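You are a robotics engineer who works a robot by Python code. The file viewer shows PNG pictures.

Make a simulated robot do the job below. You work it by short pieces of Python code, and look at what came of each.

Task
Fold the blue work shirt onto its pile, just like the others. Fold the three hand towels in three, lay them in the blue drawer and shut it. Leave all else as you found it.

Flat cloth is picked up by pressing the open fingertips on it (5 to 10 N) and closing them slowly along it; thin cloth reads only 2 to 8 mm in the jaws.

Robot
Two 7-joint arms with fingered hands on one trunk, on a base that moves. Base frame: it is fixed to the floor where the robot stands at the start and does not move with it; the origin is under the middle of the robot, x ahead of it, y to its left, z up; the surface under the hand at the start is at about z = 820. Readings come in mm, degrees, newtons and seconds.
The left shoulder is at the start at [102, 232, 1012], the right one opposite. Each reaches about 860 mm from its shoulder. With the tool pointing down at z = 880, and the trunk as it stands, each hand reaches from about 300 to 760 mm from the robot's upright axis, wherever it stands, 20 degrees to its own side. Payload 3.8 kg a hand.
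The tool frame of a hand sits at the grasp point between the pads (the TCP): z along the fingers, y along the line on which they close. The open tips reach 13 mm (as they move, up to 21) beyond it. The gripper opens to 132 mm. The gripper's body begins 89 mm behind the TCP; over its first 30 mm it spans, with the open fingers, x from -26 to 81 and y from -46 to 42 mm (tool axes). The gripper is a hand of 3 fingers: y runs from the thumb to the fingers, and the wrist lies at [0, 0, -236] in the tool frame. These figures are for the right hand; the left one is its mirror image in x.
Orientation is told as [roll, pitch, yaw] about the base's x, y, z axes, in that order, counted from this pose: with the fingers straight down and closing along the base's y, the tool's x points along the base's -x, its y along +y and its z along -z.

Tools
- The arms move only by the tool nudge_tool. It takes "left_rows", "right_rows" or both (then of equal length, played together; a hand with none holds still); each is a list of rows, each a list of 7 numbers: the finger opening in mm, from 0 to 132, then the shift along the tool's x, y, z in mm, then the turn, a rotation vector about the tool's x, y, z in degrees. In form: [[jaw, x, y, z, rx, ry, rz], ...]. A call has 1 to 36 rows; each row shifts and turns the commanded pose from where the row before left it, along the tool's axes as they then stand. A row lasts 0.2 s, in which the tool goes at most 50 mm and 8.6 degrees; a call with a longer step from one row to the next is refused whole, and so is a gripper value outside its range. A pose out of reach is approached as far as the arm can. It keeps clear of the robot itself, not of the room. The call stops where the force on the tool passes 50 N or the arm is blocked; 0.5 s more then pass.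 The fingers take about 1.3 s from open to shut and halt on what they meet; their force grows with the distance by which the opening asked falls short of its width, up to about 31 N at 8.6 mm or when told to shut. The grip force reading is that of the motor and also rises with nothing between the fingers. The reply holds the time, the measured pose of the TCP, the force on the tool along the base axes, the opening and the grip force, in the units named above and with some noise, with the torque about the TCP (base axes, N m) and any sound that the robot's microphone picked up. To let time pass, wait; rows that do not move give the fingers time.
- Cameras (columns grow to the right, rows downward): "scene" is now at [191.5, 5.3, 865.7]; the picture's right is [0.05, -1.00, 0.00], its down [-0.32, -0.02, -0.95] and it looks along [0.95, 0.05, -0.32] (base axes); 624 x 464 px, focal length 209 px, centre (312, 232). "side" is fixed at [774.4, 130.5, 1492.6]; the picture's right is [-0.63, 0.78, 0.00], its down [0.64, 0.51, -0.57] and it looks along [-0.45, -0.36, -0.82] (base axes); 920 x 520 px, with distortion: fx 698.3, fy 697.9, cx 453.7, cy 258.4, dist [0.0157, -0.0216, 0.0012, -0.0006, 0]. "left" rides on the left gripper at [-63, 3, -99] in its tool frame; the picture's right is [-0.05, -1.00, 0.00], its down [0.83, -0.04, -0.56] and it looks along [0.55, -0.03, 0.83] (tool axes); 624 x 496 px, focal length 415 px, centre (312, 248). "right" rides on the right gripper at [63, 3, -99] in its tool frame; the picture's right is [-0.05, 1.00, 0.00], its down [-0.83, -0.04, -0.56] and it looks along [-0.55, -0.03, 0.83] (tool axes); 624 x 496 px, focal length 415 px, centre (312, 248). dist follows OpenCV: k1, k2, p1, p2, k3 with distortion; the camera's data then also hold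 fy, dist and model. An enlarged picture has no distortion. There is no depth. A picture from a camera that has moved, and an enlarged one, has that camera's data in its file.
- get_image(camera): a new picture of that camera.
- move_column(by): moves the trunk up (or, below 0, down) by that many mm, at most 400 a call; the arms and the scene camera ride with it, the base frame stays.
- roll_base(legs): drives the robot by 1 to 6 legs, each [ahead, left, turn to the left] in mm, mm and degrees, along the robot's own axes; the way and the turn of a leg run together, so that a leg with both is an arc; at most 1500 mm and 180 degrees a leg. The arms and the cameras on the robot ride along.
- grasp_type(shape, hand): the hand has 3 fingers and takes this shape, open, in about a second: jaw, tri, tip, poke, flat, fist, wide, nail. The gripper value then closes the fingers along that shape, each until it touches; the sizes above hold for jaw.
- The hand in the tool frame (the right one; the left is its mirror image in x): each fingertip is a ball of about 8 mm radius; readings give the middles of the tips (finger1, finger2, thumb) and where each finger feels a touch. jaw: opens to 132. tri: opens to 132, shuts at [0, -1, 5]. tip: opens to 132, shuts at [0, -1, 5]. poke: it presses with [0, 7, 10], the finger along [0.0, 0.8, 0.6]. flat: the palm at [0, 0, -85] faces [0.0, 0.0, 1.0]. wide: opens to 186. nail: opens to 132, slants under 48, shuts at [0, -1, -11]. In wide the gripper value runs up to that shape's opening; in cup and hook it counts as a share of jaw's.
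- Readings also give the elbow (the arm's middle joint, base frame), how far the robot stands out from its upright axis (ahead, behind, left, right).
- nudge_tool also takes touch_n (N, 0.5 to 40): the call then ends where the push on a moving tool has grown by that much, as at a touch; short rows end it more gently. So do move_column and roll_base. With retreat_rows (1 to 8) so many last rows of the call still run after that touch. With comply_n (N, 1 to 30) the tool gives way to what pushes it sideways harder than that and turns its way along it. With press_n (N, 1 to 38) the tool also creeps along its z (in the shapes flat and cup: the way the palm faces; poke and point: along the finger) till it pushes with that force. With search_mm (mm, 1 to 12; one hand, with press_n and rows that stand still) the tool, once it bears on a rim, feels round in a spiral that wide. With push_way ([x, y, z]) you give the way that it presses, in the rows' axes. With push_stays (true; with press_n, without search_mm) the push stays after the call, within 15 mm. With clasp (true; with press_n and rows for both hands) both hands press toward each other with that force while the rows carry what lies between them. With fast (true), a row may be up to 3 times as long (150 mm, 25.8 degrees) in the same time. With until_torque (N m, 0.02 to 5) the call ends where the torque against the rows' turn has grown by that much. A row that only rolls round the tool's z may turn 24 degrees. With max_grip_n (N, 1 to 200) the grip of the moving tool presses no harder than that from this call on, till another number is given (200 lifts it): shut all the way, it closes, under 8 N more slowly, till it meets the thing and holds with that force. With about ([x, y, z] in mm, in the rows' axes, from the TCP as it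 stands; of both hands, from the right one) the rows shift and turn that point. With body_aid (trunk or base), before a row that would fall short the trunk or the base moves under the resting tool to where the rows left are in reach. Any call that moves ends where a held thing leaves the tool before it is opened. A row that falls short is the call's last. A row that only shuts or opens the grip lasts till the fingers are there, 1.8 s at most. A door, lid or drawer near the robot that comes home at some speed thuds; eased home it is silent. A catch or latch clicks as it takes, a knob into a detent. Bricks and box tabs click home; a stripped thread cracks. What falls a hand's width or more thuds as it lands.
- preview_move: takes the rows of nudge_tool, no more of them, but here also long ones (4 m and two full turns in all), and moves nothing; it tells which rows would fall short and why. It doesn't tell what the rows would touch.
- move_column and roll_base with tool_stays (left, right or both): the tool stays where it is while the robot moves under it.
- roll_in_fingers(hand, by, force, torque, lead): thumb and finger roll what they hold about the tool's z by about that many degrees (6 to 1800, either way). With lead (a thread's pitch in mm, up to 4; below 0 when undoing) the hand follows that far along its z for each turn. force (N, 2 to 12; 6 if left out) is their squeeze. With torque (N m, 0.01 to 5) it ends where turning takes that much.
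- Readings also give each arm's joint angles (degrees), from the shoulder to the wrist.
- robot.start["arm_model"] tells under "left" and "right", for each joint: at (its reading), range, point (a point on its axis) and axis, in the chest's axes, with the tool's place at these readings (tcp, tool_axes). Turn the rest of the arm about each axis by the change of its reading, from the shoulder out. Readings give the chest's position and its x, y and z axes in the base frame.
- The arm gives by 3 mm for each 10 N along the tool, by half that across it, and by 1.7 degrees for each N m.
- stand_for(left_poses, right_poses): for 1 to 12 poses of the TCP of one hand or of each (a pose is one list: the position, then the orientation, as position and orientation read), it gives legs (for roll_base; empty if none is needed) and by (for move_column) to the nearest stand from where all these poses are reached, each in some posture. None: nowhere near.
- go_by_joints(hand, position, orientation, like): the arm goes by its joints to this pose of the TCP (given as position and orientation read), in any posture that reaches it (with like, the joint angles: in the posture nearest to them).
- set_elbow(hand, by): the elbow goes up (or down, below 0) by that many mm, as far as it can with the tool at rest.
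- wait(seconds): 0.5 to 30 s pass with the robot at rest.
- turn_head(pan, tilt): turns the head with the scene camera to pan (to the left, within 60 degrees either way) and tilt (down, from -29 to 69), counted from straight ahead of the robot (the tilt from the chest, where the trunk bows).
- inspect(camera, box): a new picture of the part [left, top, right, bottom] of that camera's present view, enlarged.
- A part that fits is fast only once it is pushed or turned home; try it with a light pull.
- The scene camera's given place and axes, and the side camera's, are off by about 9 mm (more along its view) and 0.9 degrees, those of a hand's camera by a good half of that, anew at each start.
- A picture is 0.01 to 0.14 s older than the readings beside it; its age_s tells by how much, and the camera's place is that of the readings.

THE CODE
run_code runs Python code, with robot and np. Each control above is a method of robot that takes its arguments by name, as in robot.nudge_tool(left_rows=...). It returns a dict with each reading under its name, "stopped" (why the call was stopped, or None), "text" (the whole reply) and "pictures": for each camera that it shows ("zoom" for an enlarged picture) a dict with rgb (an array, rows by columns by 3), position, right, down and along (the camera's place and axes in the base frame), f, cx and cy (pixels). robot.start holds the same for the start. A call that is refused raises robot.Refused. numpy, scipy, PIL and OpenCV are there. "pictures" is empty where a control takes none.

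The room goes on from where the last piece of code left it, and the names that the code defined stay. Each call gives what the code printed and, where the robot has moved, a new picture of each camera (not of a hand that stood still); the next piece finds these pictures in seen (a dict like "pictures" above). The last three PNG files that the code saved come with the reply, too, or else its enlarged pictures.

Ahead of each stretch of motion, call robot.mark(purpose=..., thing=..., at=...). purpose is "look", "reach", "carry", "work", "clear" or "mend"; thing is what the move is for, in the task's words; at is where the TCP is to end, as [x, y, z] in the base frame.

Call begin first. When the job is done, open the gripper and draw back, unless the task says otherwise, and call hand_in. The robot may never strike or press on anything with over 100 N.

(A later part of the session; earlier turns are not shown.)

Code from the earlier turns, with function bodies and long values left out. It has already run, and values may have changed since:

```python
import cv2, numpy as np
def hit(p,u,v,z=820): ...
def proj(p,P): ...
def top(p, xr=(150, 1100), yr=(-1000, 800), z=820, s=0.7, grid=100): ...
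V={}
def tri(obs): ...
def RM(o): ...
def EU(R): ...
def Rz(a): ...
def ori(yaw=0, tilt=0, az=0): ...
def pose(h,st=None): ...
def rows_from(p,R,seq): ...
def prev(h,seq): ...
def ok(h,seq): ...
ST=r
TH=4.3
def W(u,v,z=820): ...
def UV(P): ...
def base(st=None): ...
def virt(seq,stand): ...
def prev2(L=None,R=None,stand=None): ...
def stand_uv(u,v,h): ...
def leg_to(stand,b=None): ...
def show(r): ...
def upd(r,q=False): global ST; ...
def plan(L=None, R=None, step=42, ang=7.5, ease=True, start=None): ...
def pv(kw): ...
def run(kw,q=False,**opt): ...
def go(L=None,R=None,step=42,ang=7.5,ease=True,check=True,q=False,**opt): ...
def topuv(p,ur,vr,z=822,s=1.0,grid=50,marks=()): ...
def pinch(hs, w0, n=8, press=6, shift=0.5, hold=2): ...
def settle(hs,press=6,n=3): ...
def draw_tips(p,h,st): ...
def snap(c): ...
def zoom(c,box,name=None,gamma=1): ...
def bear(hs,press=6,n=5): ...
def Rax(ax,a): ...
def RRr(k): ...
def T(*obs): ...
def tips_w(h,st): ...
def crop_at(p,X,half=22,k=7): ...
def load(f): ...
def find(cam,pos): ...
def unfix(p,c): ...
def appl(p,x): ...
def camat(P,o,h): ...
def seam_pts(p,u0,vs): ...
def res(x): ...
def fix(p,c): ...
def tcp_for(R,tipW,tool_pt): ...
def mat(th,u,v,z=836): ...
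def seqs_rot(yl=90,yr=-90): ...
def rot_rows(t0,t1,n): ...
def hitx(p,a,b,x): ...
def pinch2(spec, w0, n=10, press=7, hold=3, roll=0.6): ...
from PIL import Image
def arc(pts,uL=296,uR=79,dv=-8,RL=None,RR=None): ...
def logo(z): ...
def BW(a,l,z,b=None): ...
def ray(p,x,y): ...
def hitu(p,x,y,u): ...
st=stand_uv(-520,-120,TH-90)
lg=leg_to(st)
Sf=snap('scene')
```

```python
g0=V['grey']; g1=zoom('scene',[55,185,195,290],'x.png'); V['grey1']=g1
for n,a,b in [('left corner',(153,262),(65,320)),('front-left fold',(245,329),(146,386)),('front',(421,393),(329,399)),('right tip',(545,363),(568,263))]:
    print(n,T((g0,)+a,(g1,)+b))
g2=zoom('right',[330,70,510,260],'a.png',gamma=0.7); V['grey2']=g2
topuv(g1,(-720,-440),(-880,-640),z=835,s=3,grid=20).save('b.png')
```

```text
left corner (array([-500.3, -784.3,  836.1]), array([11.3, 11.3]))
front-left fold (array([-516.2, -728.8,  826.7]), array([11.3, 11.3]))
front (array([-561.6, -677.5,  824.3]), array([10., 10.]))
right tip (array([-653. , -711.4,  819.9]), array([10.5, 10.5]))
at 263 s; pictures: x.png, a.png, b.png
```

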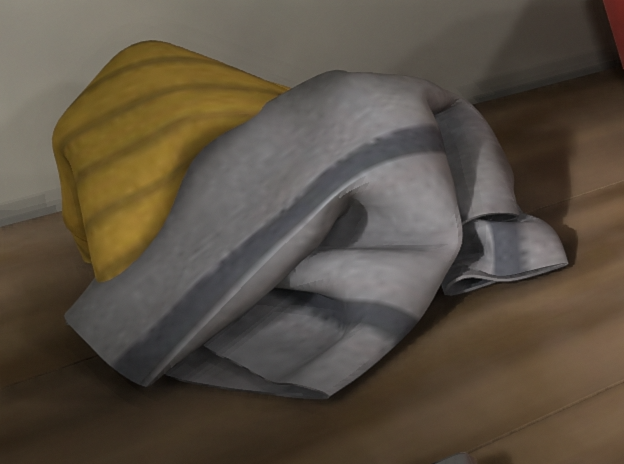

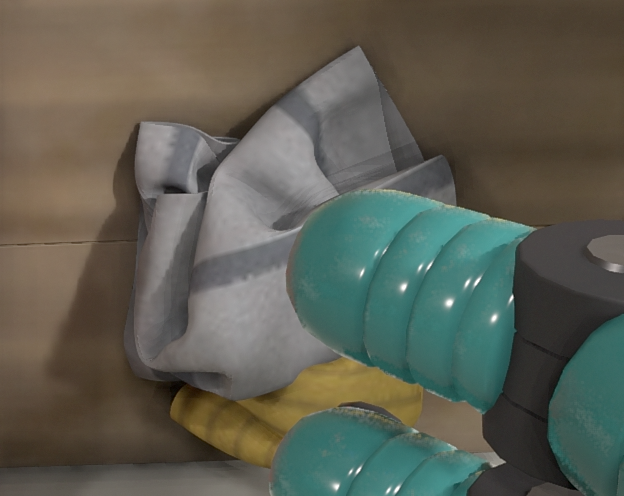

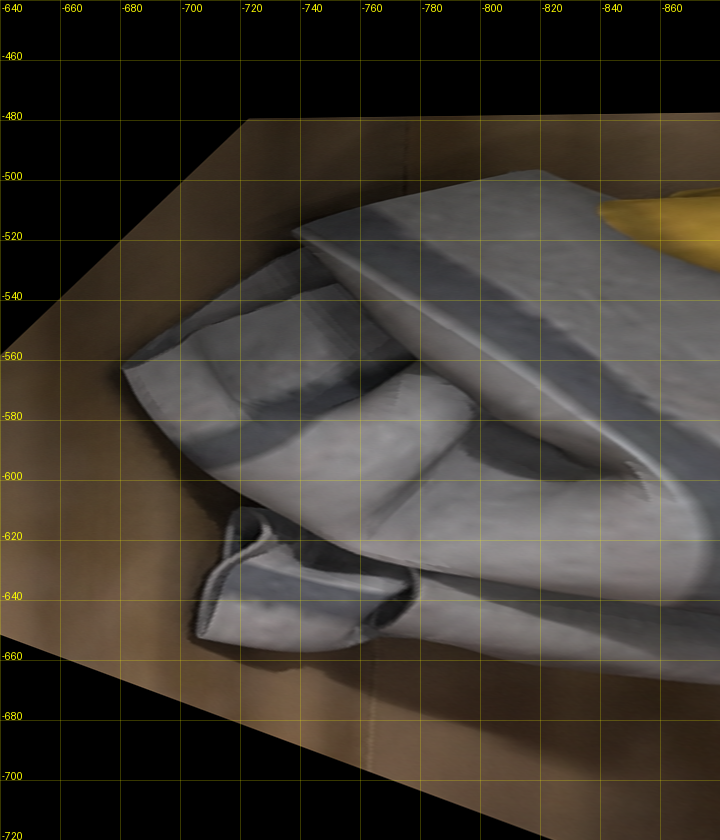

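```python
for n,a,b in [('front',(329,399),(359,46)),('right tip',(568,263),(140,122)),('front-left fold',(146,386),(443,155)),('stripe@fold',(418,322),(285,100)),('top stripe end',(438,135),(190,275))]:
    print(n,T((g1,)+a,(g2,)+b))
Rg=ori(TH-90+40,0,0)
for tl in (0,8,15):
    Rg=ori(TH-50,tl,TH-90)
    print(tl,prev2(None,[(W(-570,-700,950),Rg,70),(W(-570,-710,835),Rg,70)]))
print(np.round(Rg,2))
```

```text
front (array([-566.8, -686.6,  828.3]), array([5., 5.]))
right tip (array([-658.1, -717. ,  827.2]), array([4.1, 4.1]))
front-left fold (array([-521.8, -736.5,  833.2]), array([5.3, 5.3]))
stripe@fold (array([-598.8, -705.2,  834.9]), array([2.5, 2.5]))
top stripe end (array([-638.9, -758.8,  884.5]), array([5.1, 5.1]))
0 every row is in reach
8 every row is in reach
15 every row is in reach
[[-0.7   0.72  0.02]
 [ 0.69  0.68 -0.26]
 [-0.2  -0.17 -0.97]]
at 263 s; pictures: scene, side
```

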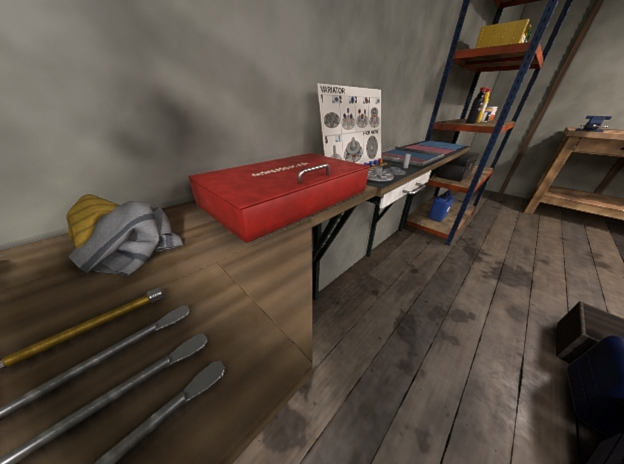

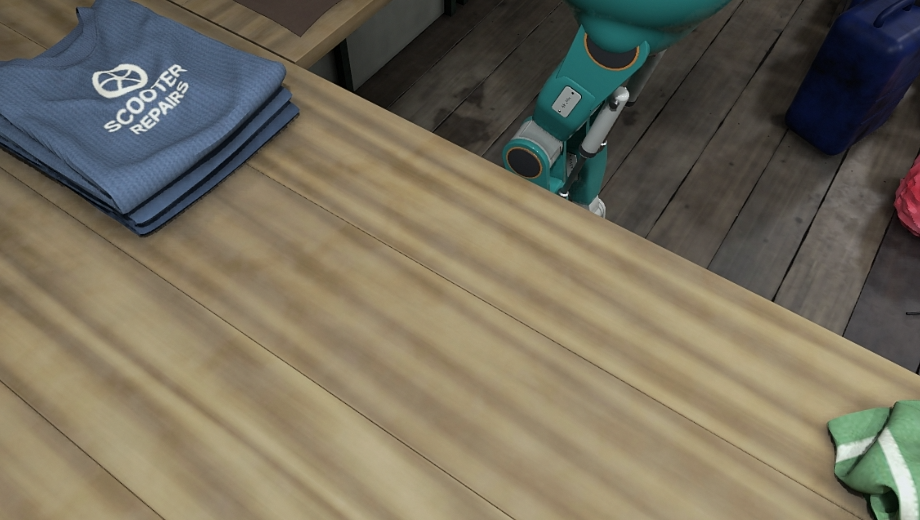

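```python
Rg=ori(TH-135,0,0)
A=W(-572,-708,925)
print(prev2(None,[(A,Rg,56),(W(-572,-708,830),Rg,56)]))
robot.mark(purpose="reach",thing="hand towel (grey)",at=[float(x) for x in W(-572,-708,835)])
go(R=[(A,Rg,56)])
g3=snap('right'); V['grey3']=g3
t=[UV(x) for x in tips_w('right',ST)]; print(np.round(t))
topuv(g3,(-690,-470),(-860,-640),z=832,s=3.5,grid=20,marks=[(a[0],a[1]) for a in t]).save('a.png')
```

```text
every row is in reach
left uv [-327.3 -547.4 1188.6] xyz [-17.3, -741.4, 1188.6] o [0.1, -11.9, -85.2] F [0.8, -0.1, 0.1] open 50.2 g 0.1
right uv [-571.7 -705.8  925.1] xyz [-249.2, -917.7, 925.1] o [-0.2, -0.2, -130.7] F [-0.1, -0.2, 0.1] open 54.6 g 0.1
t 265.4 base [-243.3, -327.7, -85.5] stopped None ["right joints allow a turn about the tool's z of: [180.0, -170.0]"]
[[-538. -722.  920.]
 [-556. -739.  920.]
 [-597. -680.  921.]]
at 265 s; pictures: scene, right, side, a.png
```

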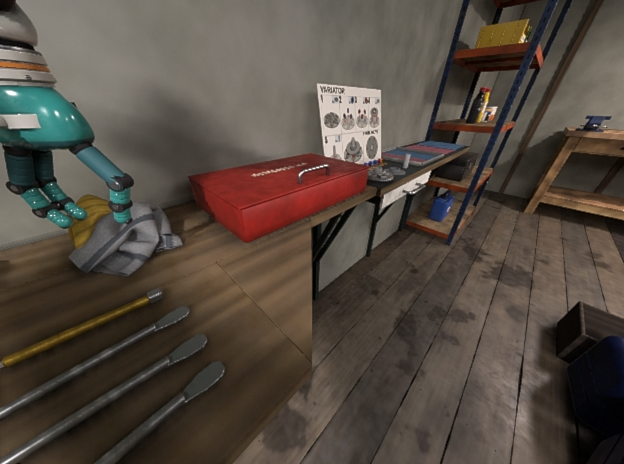

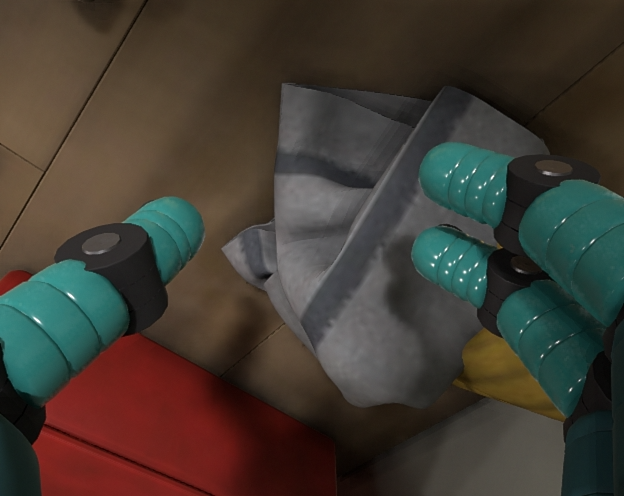

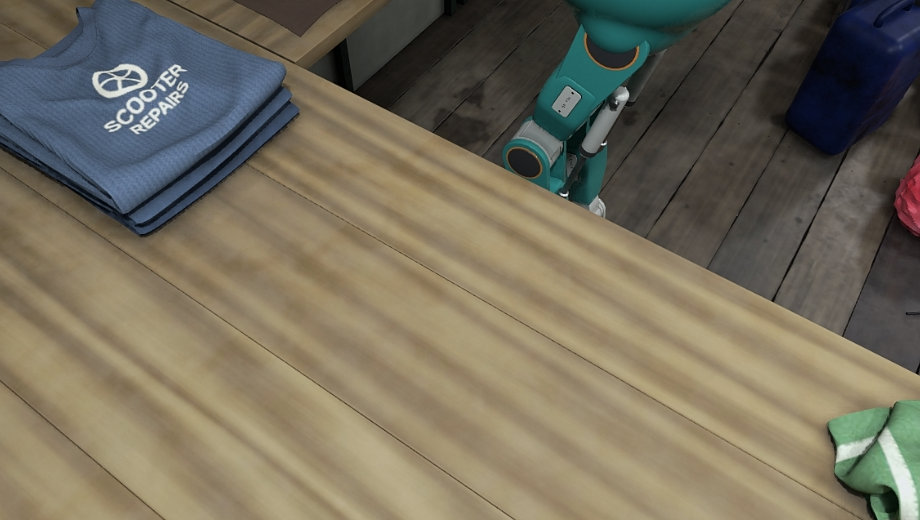

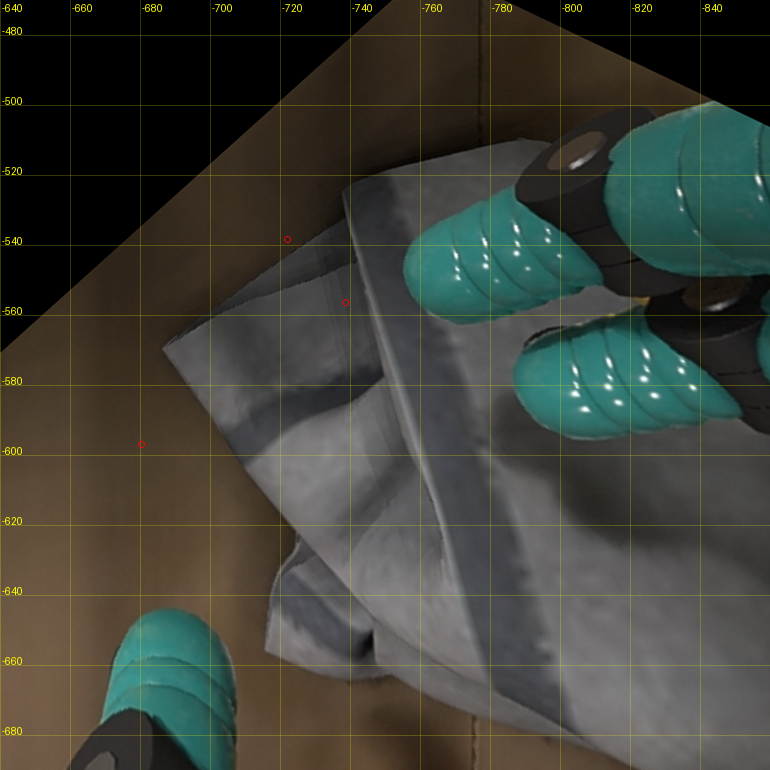

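```python
go(R=[(W(-584,-706,872),Rg,50)],q=True)
r=go(R=[(W(-584,-706,830),Rg,50)],step=6,touch_n=4)
print(r['text'][:200]); print(r.get('right_touch'))
zoom('scene',[40,150,220,290],'a.png',gamma=0.7); zoom('right',[0,0,624,496],'b.png',gamma=0.7)
```

```text
left uv [-326.9 -546.6 1189.8] xyz [-17.0, -740.6, 1189.8] o [0.1, -12.0, -85.2] F [-0.7, -0.8, 0.4] open 50.2 g 0.1
right uv [-582.8 -706.8  837. ] xyz [-260.2, -919.5, 837.0] o [0.6, 0.2, -130.7] F [-0.7, 0.8, 1.6] open 49.0 g 0.1
t 268.7 base [-243.3, -327.8, -85.5] stopped stopped in row 7 (right hand): the force on the tool changed by as much as was asked; the commanded pose now lies on the row's line, as far along as the tool got ["right joints allow a turn about the tool's z of: [180.0, -160.0]", "stopped in row 7 (right hand): the force on the tool changed by as much as was asked; the commanded pose now lies on the row's line, as far along as the tool got"]
t: 268.7
left_position: [-17.0, -740.6, 1189.8]
left_orientation: [0.1, -12.0, -85.2]
left_wrist_force: [-0.7, -0.8, 0.4]
left_ft_torque: [0.01, -0.02, 0.0]
left_opening: 50.2
left_gripper_force: 0.1

None
at 269 s; pictures: scene, right, side, a.png, b.png
```

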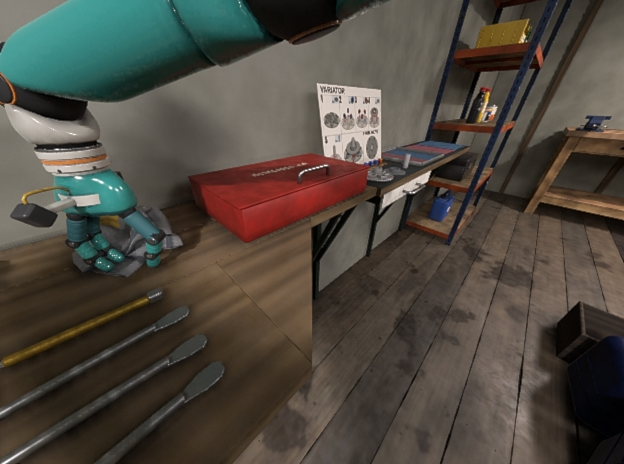

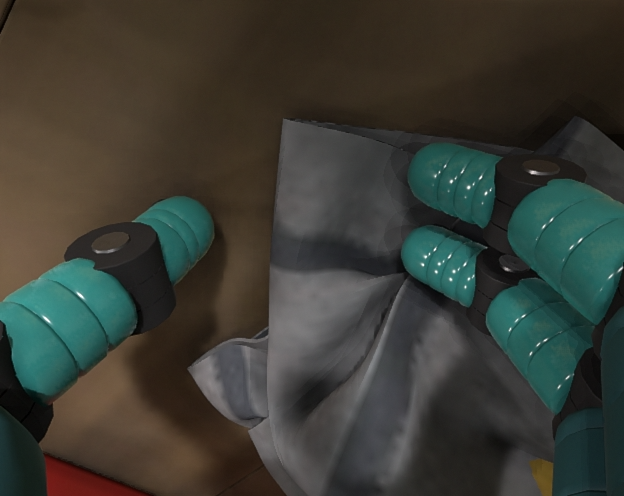

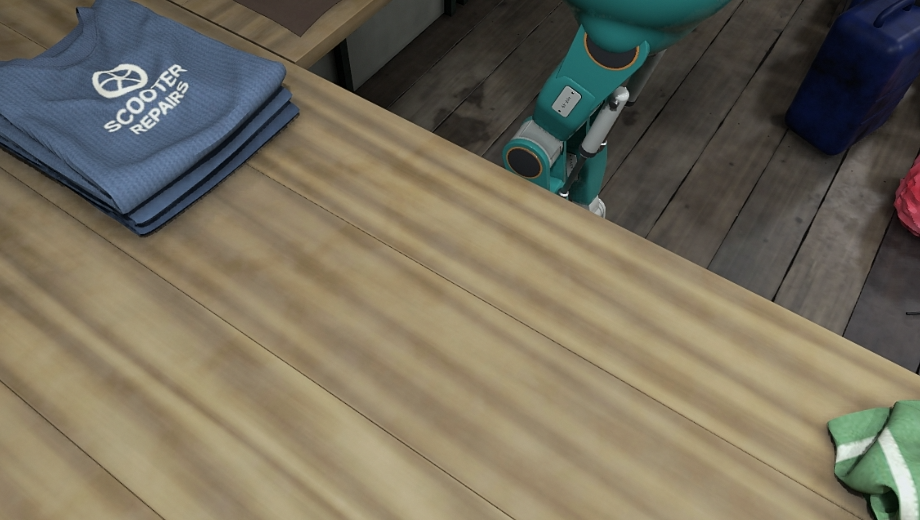

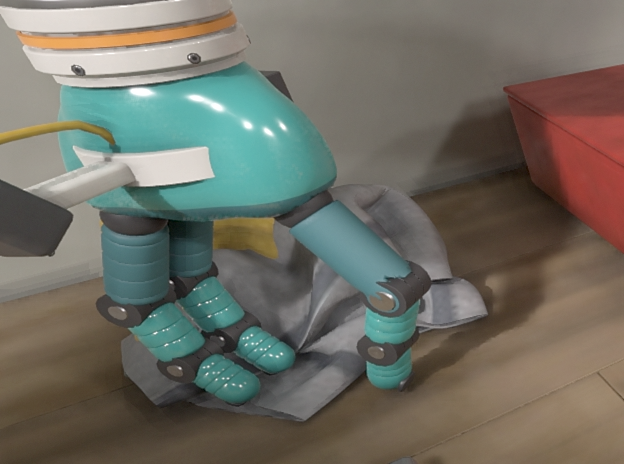

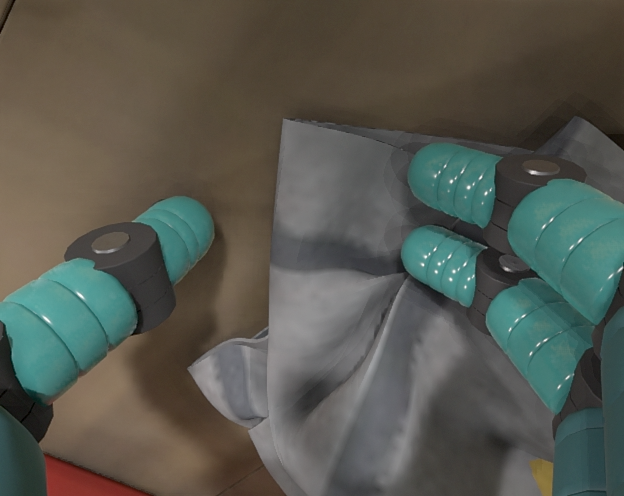

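```python
bear(['right'],6,n=3)
pinch2({'right':4},50,press=6)
robot.mark(purpose="carry",thing="hand towel (grey)",at=[float(x) for x in W(-584,-680,960)])
go(R=[(W(-581,-706,880),Rg,0),(W(-584,-680,960),Rg,0)],step=25)
zoom('scene',[0,100,240,300],'a.png',gamma=0.7)
```

```text
left uv [-326.8 -546.7 1189.8] xyz [-16.9, -740.7, 1189.8] o [0.1, -12.0, -85.2] F [-0.8, 0.5, -0.5] open 50.2 g 0.0
right uv [-583.2 -707.   835.8] xyz [-260.6, -919.7, 835.8] o [0.7, 0.1, -130.8] F [0.0, 1.3, 5.5] open 50.2 g 0.0
t 269.4 base [-243.3, -327.8, -85.5] stopped None ["right joints allow a turn about the tool's z of: [180.0, -160.0]"]
left uv [-326.6 -546.7 1190.1] xyz [-16.7, -740.7, 1190.1] o [0.1, -12.0, -85.2] F [0.2, 0.9, -0.5] open 50.2 g 0.1
right uv [-581.3 -710.5  829. ] xyz [-258.4, -923.1, 829.0] o [3.9, 0.1, -130.6] F [1.3, -1.0, 4.6] open 0.0 g 31.3
t 273.1 base [-243.3, -327.8, -85.5] stopped None ["right joints allow a turn about the tool's z of: [180.0, -160.0]"]
{'right': [[12.6, -6.0, -1.1], [-11.6, -4.9, -0.6], [-0.3, 10.5, -4.3]]}
left uv [-327.5 -547.5 1191.9] xyz [-17.5, -741.5, 1191.9] o [0.1, -12.0, -85.2] F [0.3, -0.4, -0.8] open 50.2 g 0.1
right uv [-580.7 -707.8  866.2] xyz [-258.0, -920.3, 866.2] o [1.3, 0.1, -130.6] F [-1.3, -0.8, 0.6] open 0.0 g 31.2
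t 274.3 base [-243.3, -327.8, -85.5] stopped stopped in row 4 (right hand): the held thing left the tool; the commanded pose is now the measured one ["right joints allow a turn about the tool's z of: [180.0, -160.0]", 'stopped in row 4 (right hand): the held thing left the tool; the commanded pose is now the measured one']
at 274 s; pictures: scene, right, side, a.png
```

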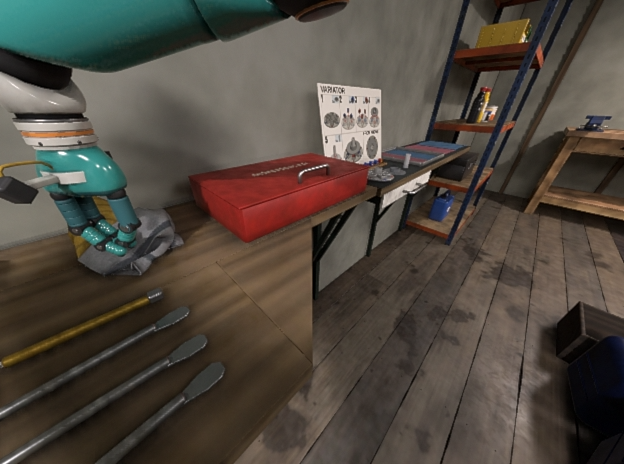

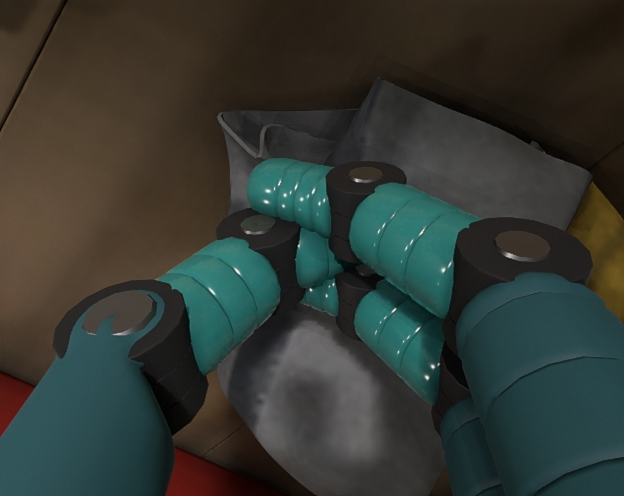

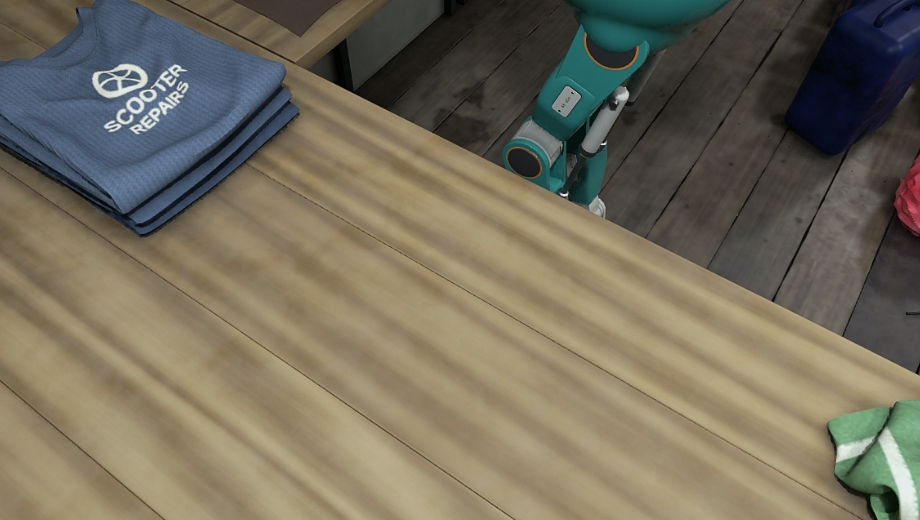

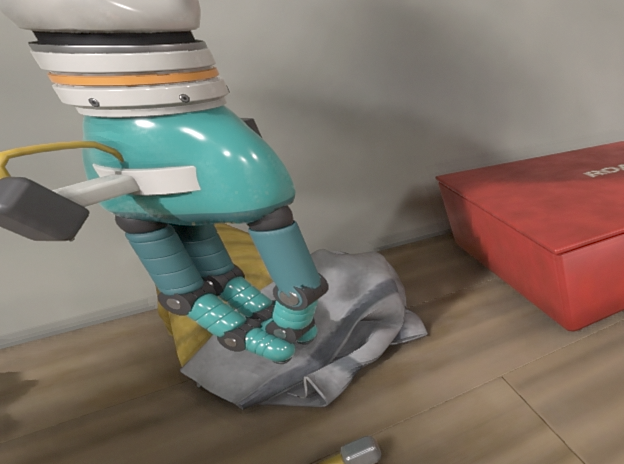

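```python
robot.mark(purpose="mend",thing="hand towel (grey)",at=[float(x) for x in W(-598,-735,925)])
go(R=[(W(-583,-710,895),Rg,20),(W(-598,-730,930),Rg,84)],step=25)
g3=snap('right'); g4=zoom('scene',[20,140,220,300],'b.png',gamma=0.7)
t=[UV(x) for x in tips_w('right',ST)]; print(np.round(t))
zoom('right',[0,0,624,496],'a.png',gamma=0.7)
topuv(g3,(-700,-470),(-870,-640),z=845,s=3.5,grid=20,marks=[(a[0],a[1]) for a in t]).save('c.png')
```

```text
left uv [-327.2 -546.5 1188.9] xyz [-17.3, -740.5, 1188.9] o [0.1, -12.0, -85.2] F [-1.1, -0.7, 0.3] open 50.2 g 0.0
right uv [-597.9 -728.2  928. ] xyz [-273.6, -942.0, 928.0] o [0.1, 0.1, -130.6] F [-0.1, -0.1, 0.2] open 75.6 g 0.0
t 275.8 base [-243.3, -327.8, -85.5] stopped None ["right joints allow a turn about the tool's z of: [180.0, -160.0]"]
[[-570. -739.  922.]
 [-584. -759.  922.]
 [-619. -707.  923.]]
at 276 s; pictures: scene, right, side, b.png, a.png, c.png
```

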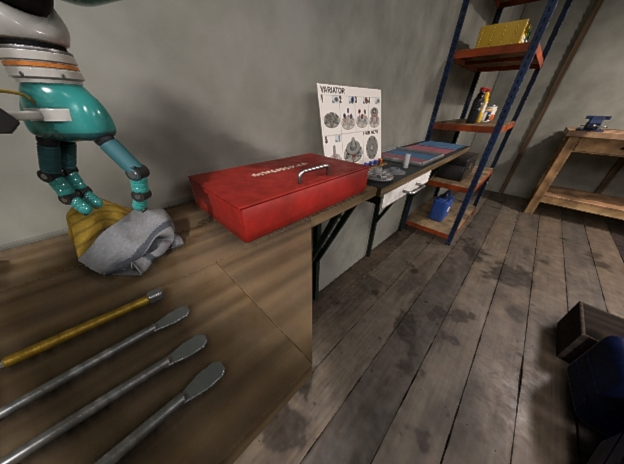

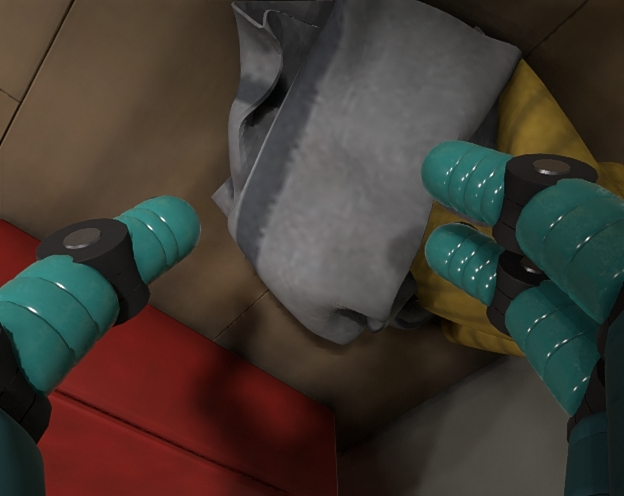

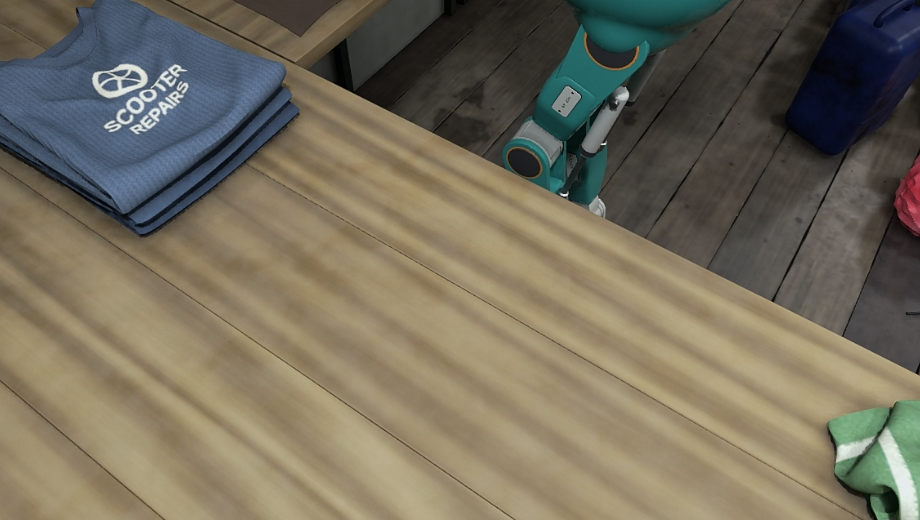

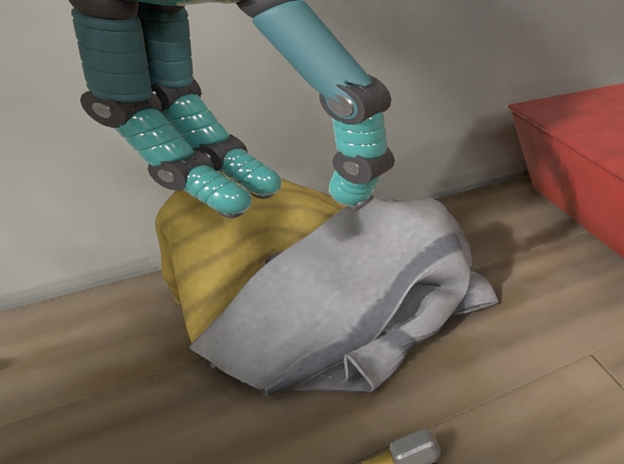

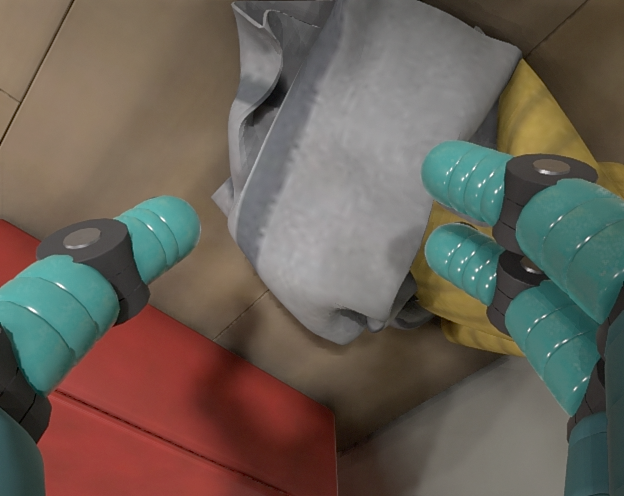

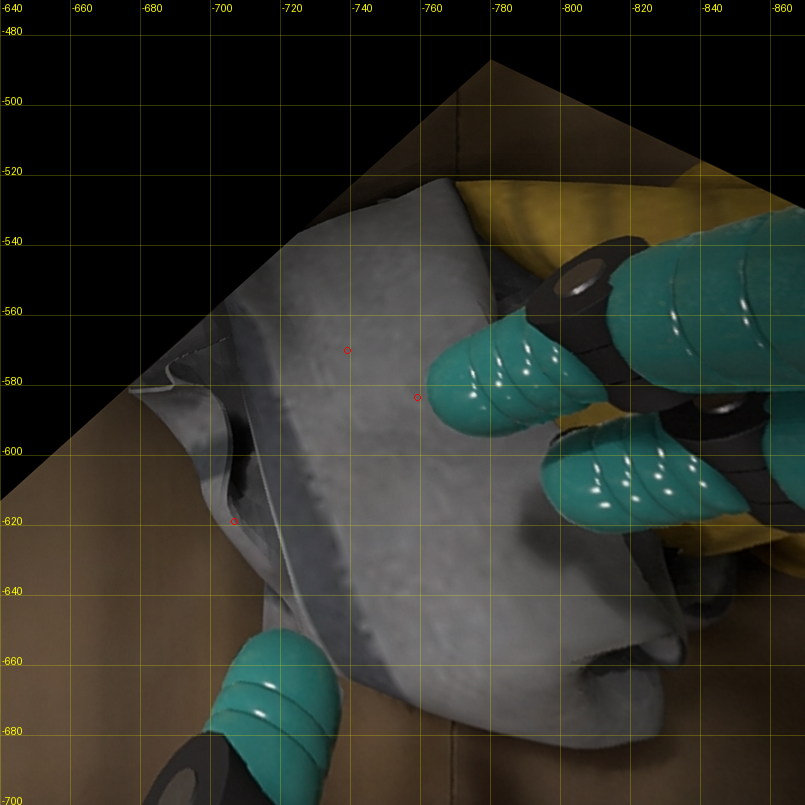

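```python
def orT(yaw,t=2.5): return ori(TH+yaw,t,TH+yaw+90)
Rg=orT(-158,3)
robot.mark(purpose="reach",thing="hand towel (grey)",at=[float(x) for x in W(-580,-731,838)])
go(R=[(W(-582,-731,895),Rg,56),(W(-580,-731,850),Rg,56)],step=25,q=True)
bear(['right'],7)
pinch2({'right':0},56,press=7)
zoom('right',[0,0,624,496],'a.png',gamma=0.7)
```

```text
left uv [-327.  -546.4 1188.7] xyz [-17.1, -740.4, 1188.7] o [0.1, -12.0, -85.2] F [0.7, 0.2, -0.6] open 50.2 g 0.0
right uv [-580.3 -732.2  840.4] xyz [-255.8, -944.7, 840.4] o [3.2, -0.3, -153.7] F [0.2, 0.2, 2.9] open 56.3 g 0.1
t 278.9 base [-243.3, -327.8, -85.5] stopped None ["right joints allow a turn about the tool's z of: [160.0, -180.0]"]
left uv [-327.1 -546.  1188.7] xyz [-17.2, -740.0, 1188.7] o [0.1, -12.0, -85.2] F [0.9, 0.2, -0.2] open 50.2 g 0.1
right uv [-578.1 -732.7  838.5] xyz [-253.5, -945.0, 838.5] o [3.4, -0.2, -153.8] F [-0.1, 0.9, 6.2] open 55.9 g 0.0
t 279.8 base [-243.3, -327.7, -85.5] stopped None ["right joints allow a turn about the tool's z of: [160.0, -180.0]"]
left uv [-327.2 -546.1 1188.9] xyz [-17.3, -740.1, 1188.9] o [0.1, -12.0, -85.2] F [0.0, 0.3, 0.1] open 50.2 g 0.2
right uv [-579.9 -732.3  835.9] xyz [-255.4, -944.7, 835.9] o [6.9, 0.2, -154.0] F [-1.6, 0.2, 6.4] open 12.5 g 30.9
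t 283.9 base [-243.3, -327.8, -85.5] stopped None ["right joints allow a turn about the tool's z of: [150.0, -190.0]"]
{'right': [[12.5, 9.5, 3.1], [-11.2, 10.1, 2.3], [0.3, -7.7, 0.4]]}
at 284 s; pictures: scene, right, side, a.png
```

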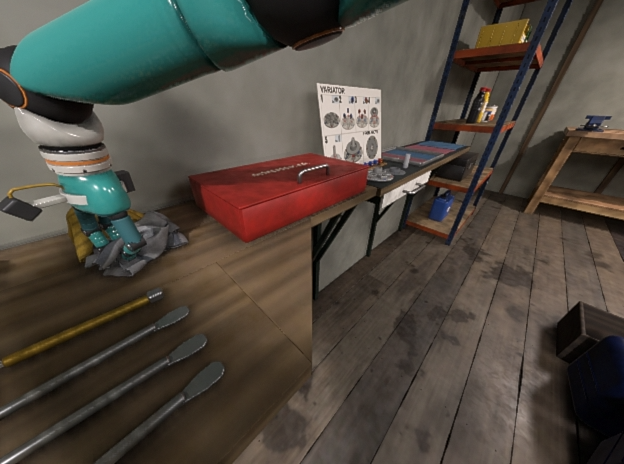

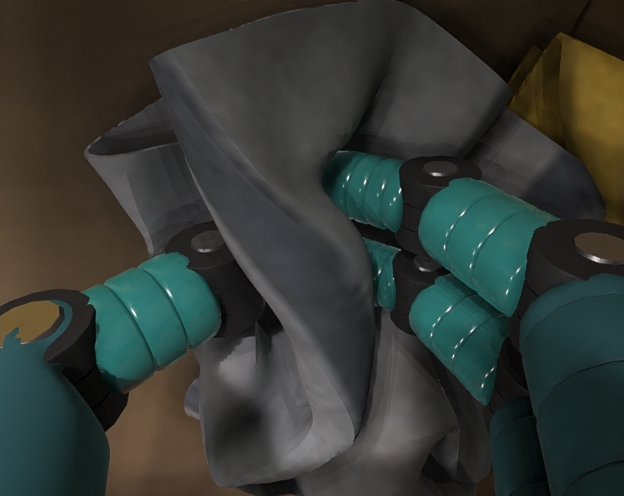

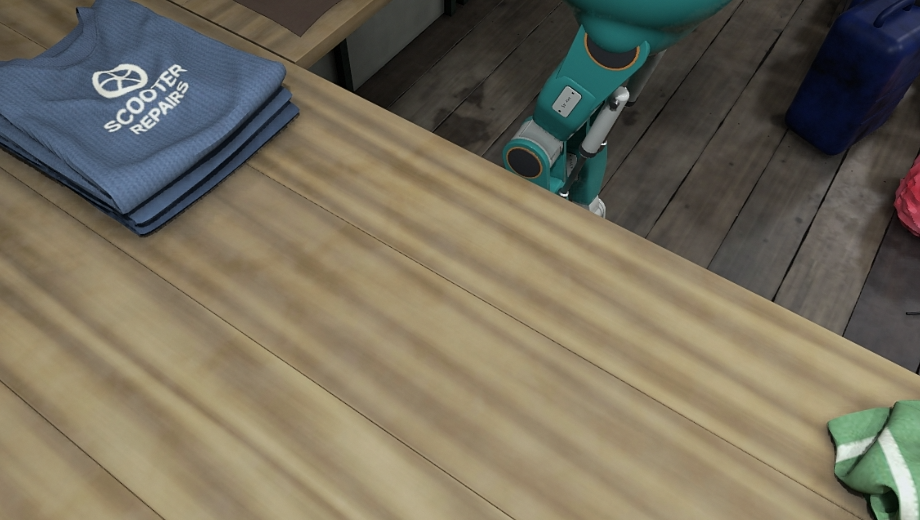

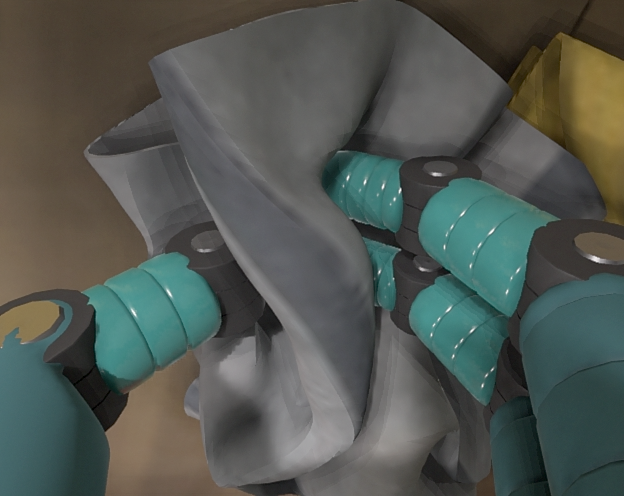

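```python
Rg2=ori(TH-135,15,TH-80); Rg3=ori(TH-115,28,TH-80)
robot.mark(purpose="carry",thing="hand towel (grey)",at=[float(x) for x in W(-580,-700,1200)])
go(R=[(W(-580,-727,900),Rg,0),(W(-580,-720,1050),Rg2,0),(W(-580,-705,1200),Rg3,0)],step=32)
zoom('scene',[0,0,310,330],'a.png',gamma=0.7)
```

```text
left uv [-327.1 -546.5 1188.7] xyz [-17.2, -740.5, 1188.7] o [0.1, -11.9, -85.2] F [-0.2, 0.3, -0.3] open 50.2 g 0.1
right uv [-579.2 -706.8 1196.9] xyz [-256.6, -919.2, 1196.9] o [16.6, -22.6, -113.7] F [0.0, -0.2, -0.3] open 11.3 g 31.4
t 286.8 base [-243.3, -327.7, -85.5] stopped None ["right joints allow a turn about the tool's z of: [180.0, -160.0]"]
at 287 s; pictures: scene, right, side, a.png
```

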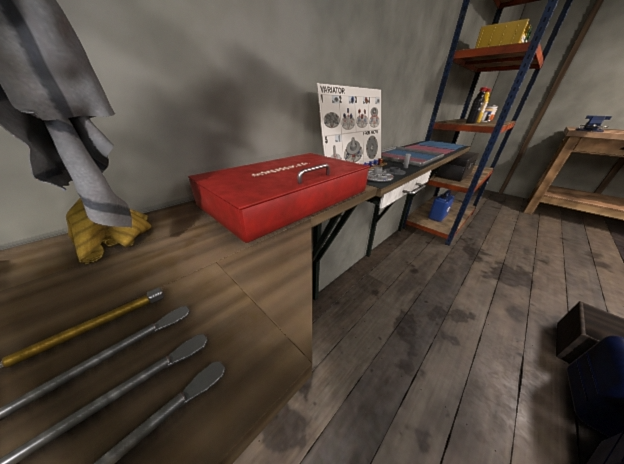

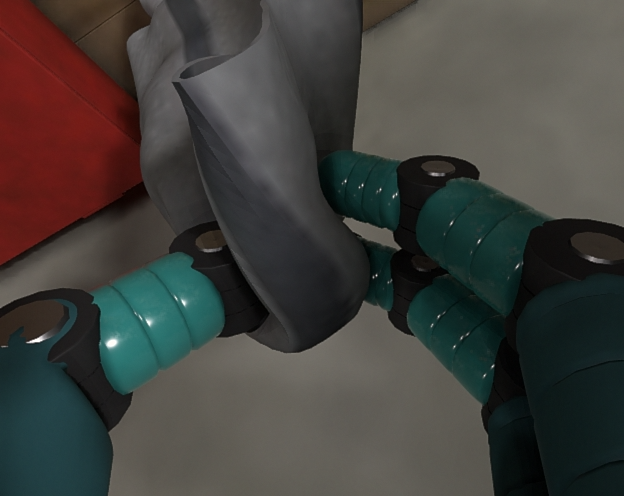

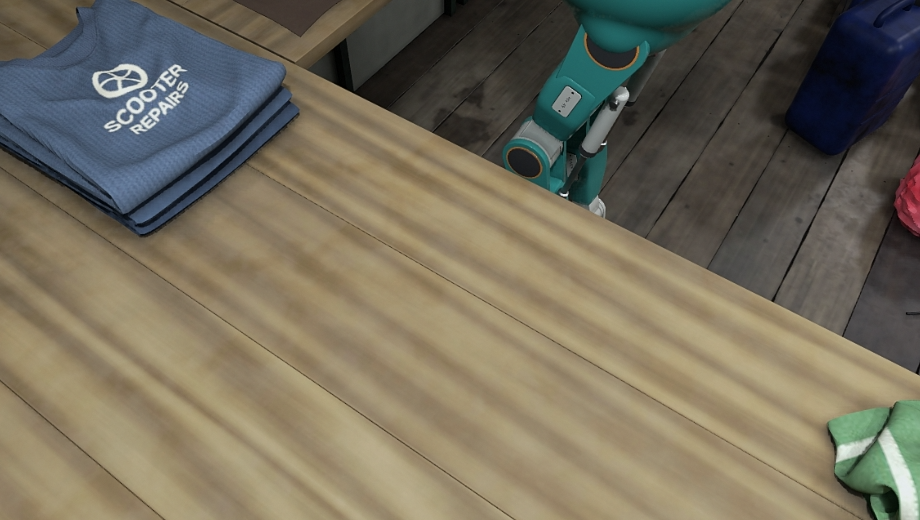

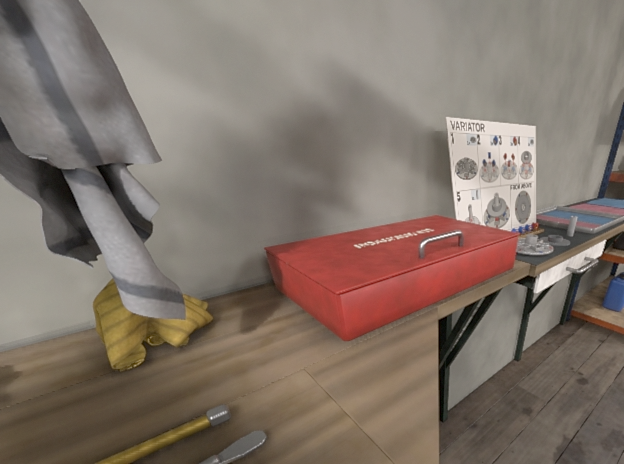

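```python
b=base()
Rc=ori(b[2]-15,25,b[2]+10)
st=stand_uv(-300,-110,TH)
robot.mark(purpose="carry",thing="hand towel (grey)",at=[float(x) for x in BW(480,-50,1310,st)])
go(R=[(BW(550,-55,1280),Rg3,0),(BW(480,-50,1310),Rc,0)],step=30,q=True)
lg=leg_to(st); print(lg)
upd(robot.roll_base(legs=[lg]))
upd(robot.turn_head(pan=0,tilt=0),q=True)
s=snap('scene'); Image.fromarray(s['rgb']).resize((1248,928),Image.LANCZOS).save('a.png'); print(UV(s['position']))
```

```text
[167.99194118125686, 179.97957170565857, 89.80000000000001]
left uv [ 134.5   79.6 1191.2] xyz [396.1, -81.5, 1191.2] o [0.1, -12.1, 4.4] F [0.4, -0.3, -0.6] open 50.2 g 0.1
right uv [ 183.1 -161.6 1309. ] xyz [462.7, -318.4, 1309.0] o [11.0, -22.5, -13.1] F [0.3, -0.6, 0.1] open 9.3 g 31.0
t 292.6 base [-23.1, -295.6, 4.3] stopped None ['cut short: leg 1']
[ -88.1 -112.2 1126. ]
at 294 s; pictures: scene, right, left, side, a.png
```

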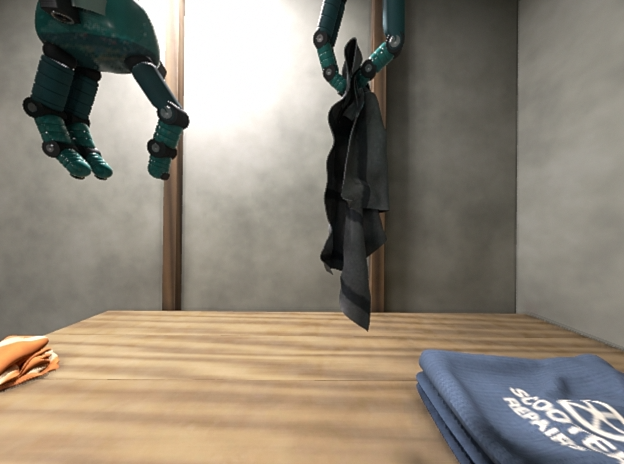

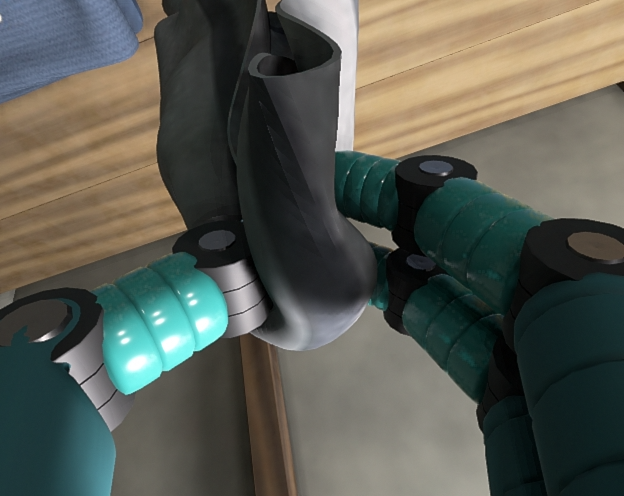

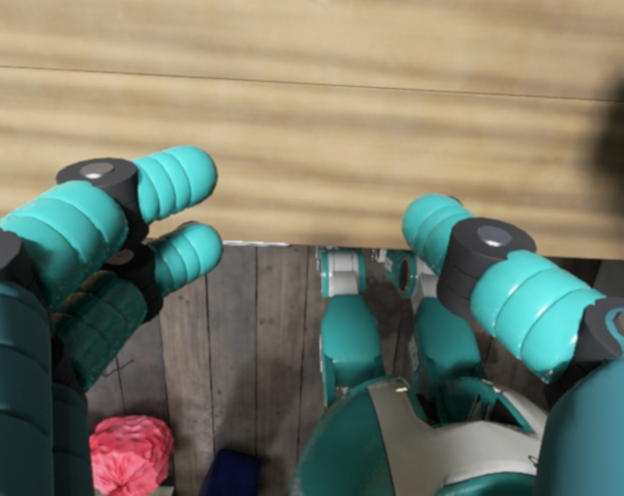

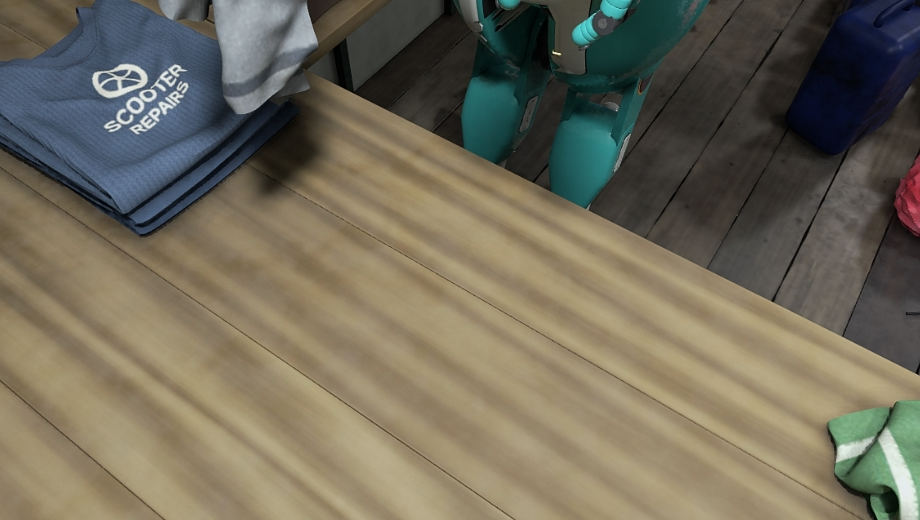

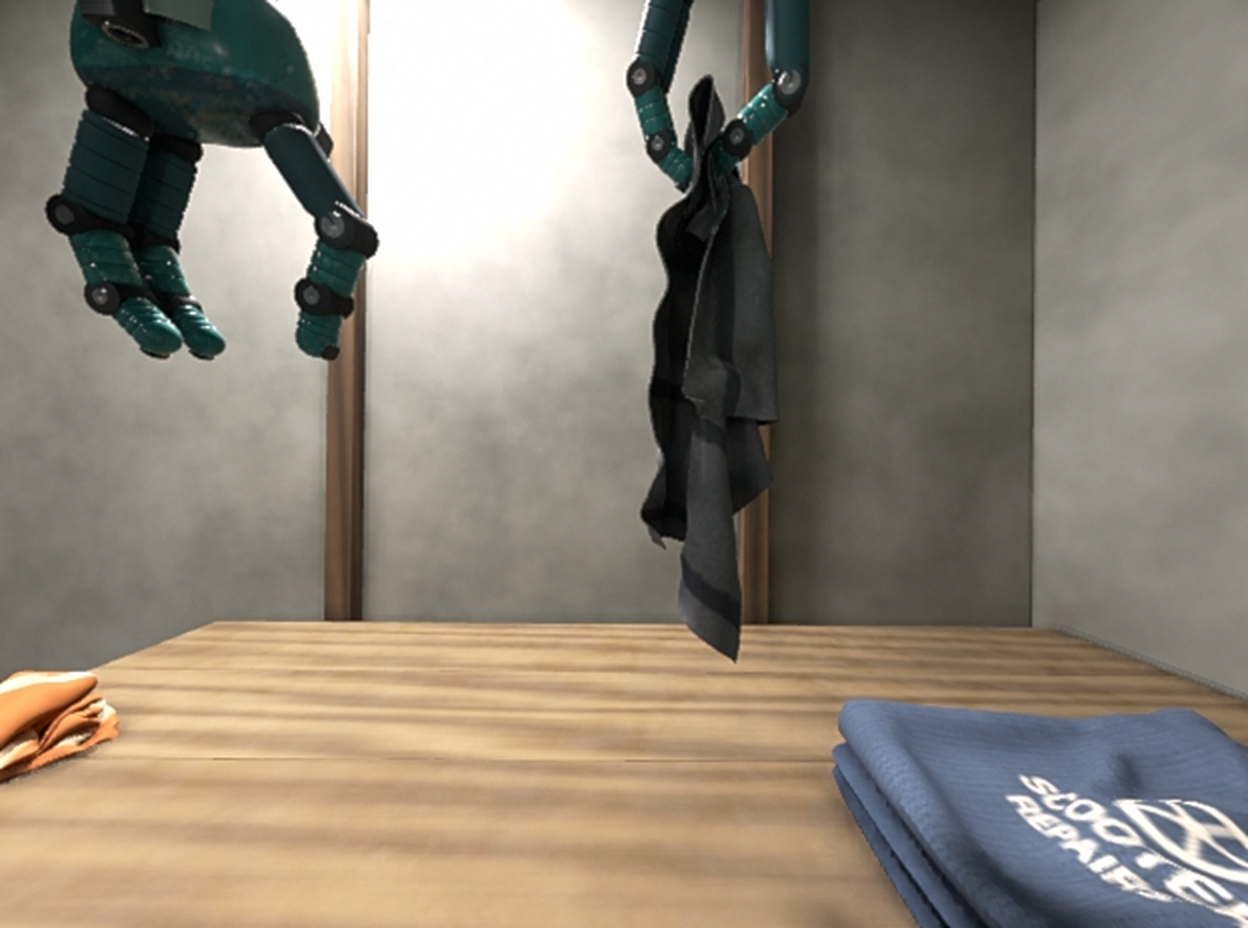

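```python
h1=zoom('scene',[270,30,450,200],'a.png',gamma=0.45)
h2=zoom('scene',[270,170,450,340],'b.png',gamma=0.45)
h3=zoom('side',[130,0,370,135],'c.png',gamma=0.9)
```

```text
at 294 s; pictures: a.png, b.png, c.png
```

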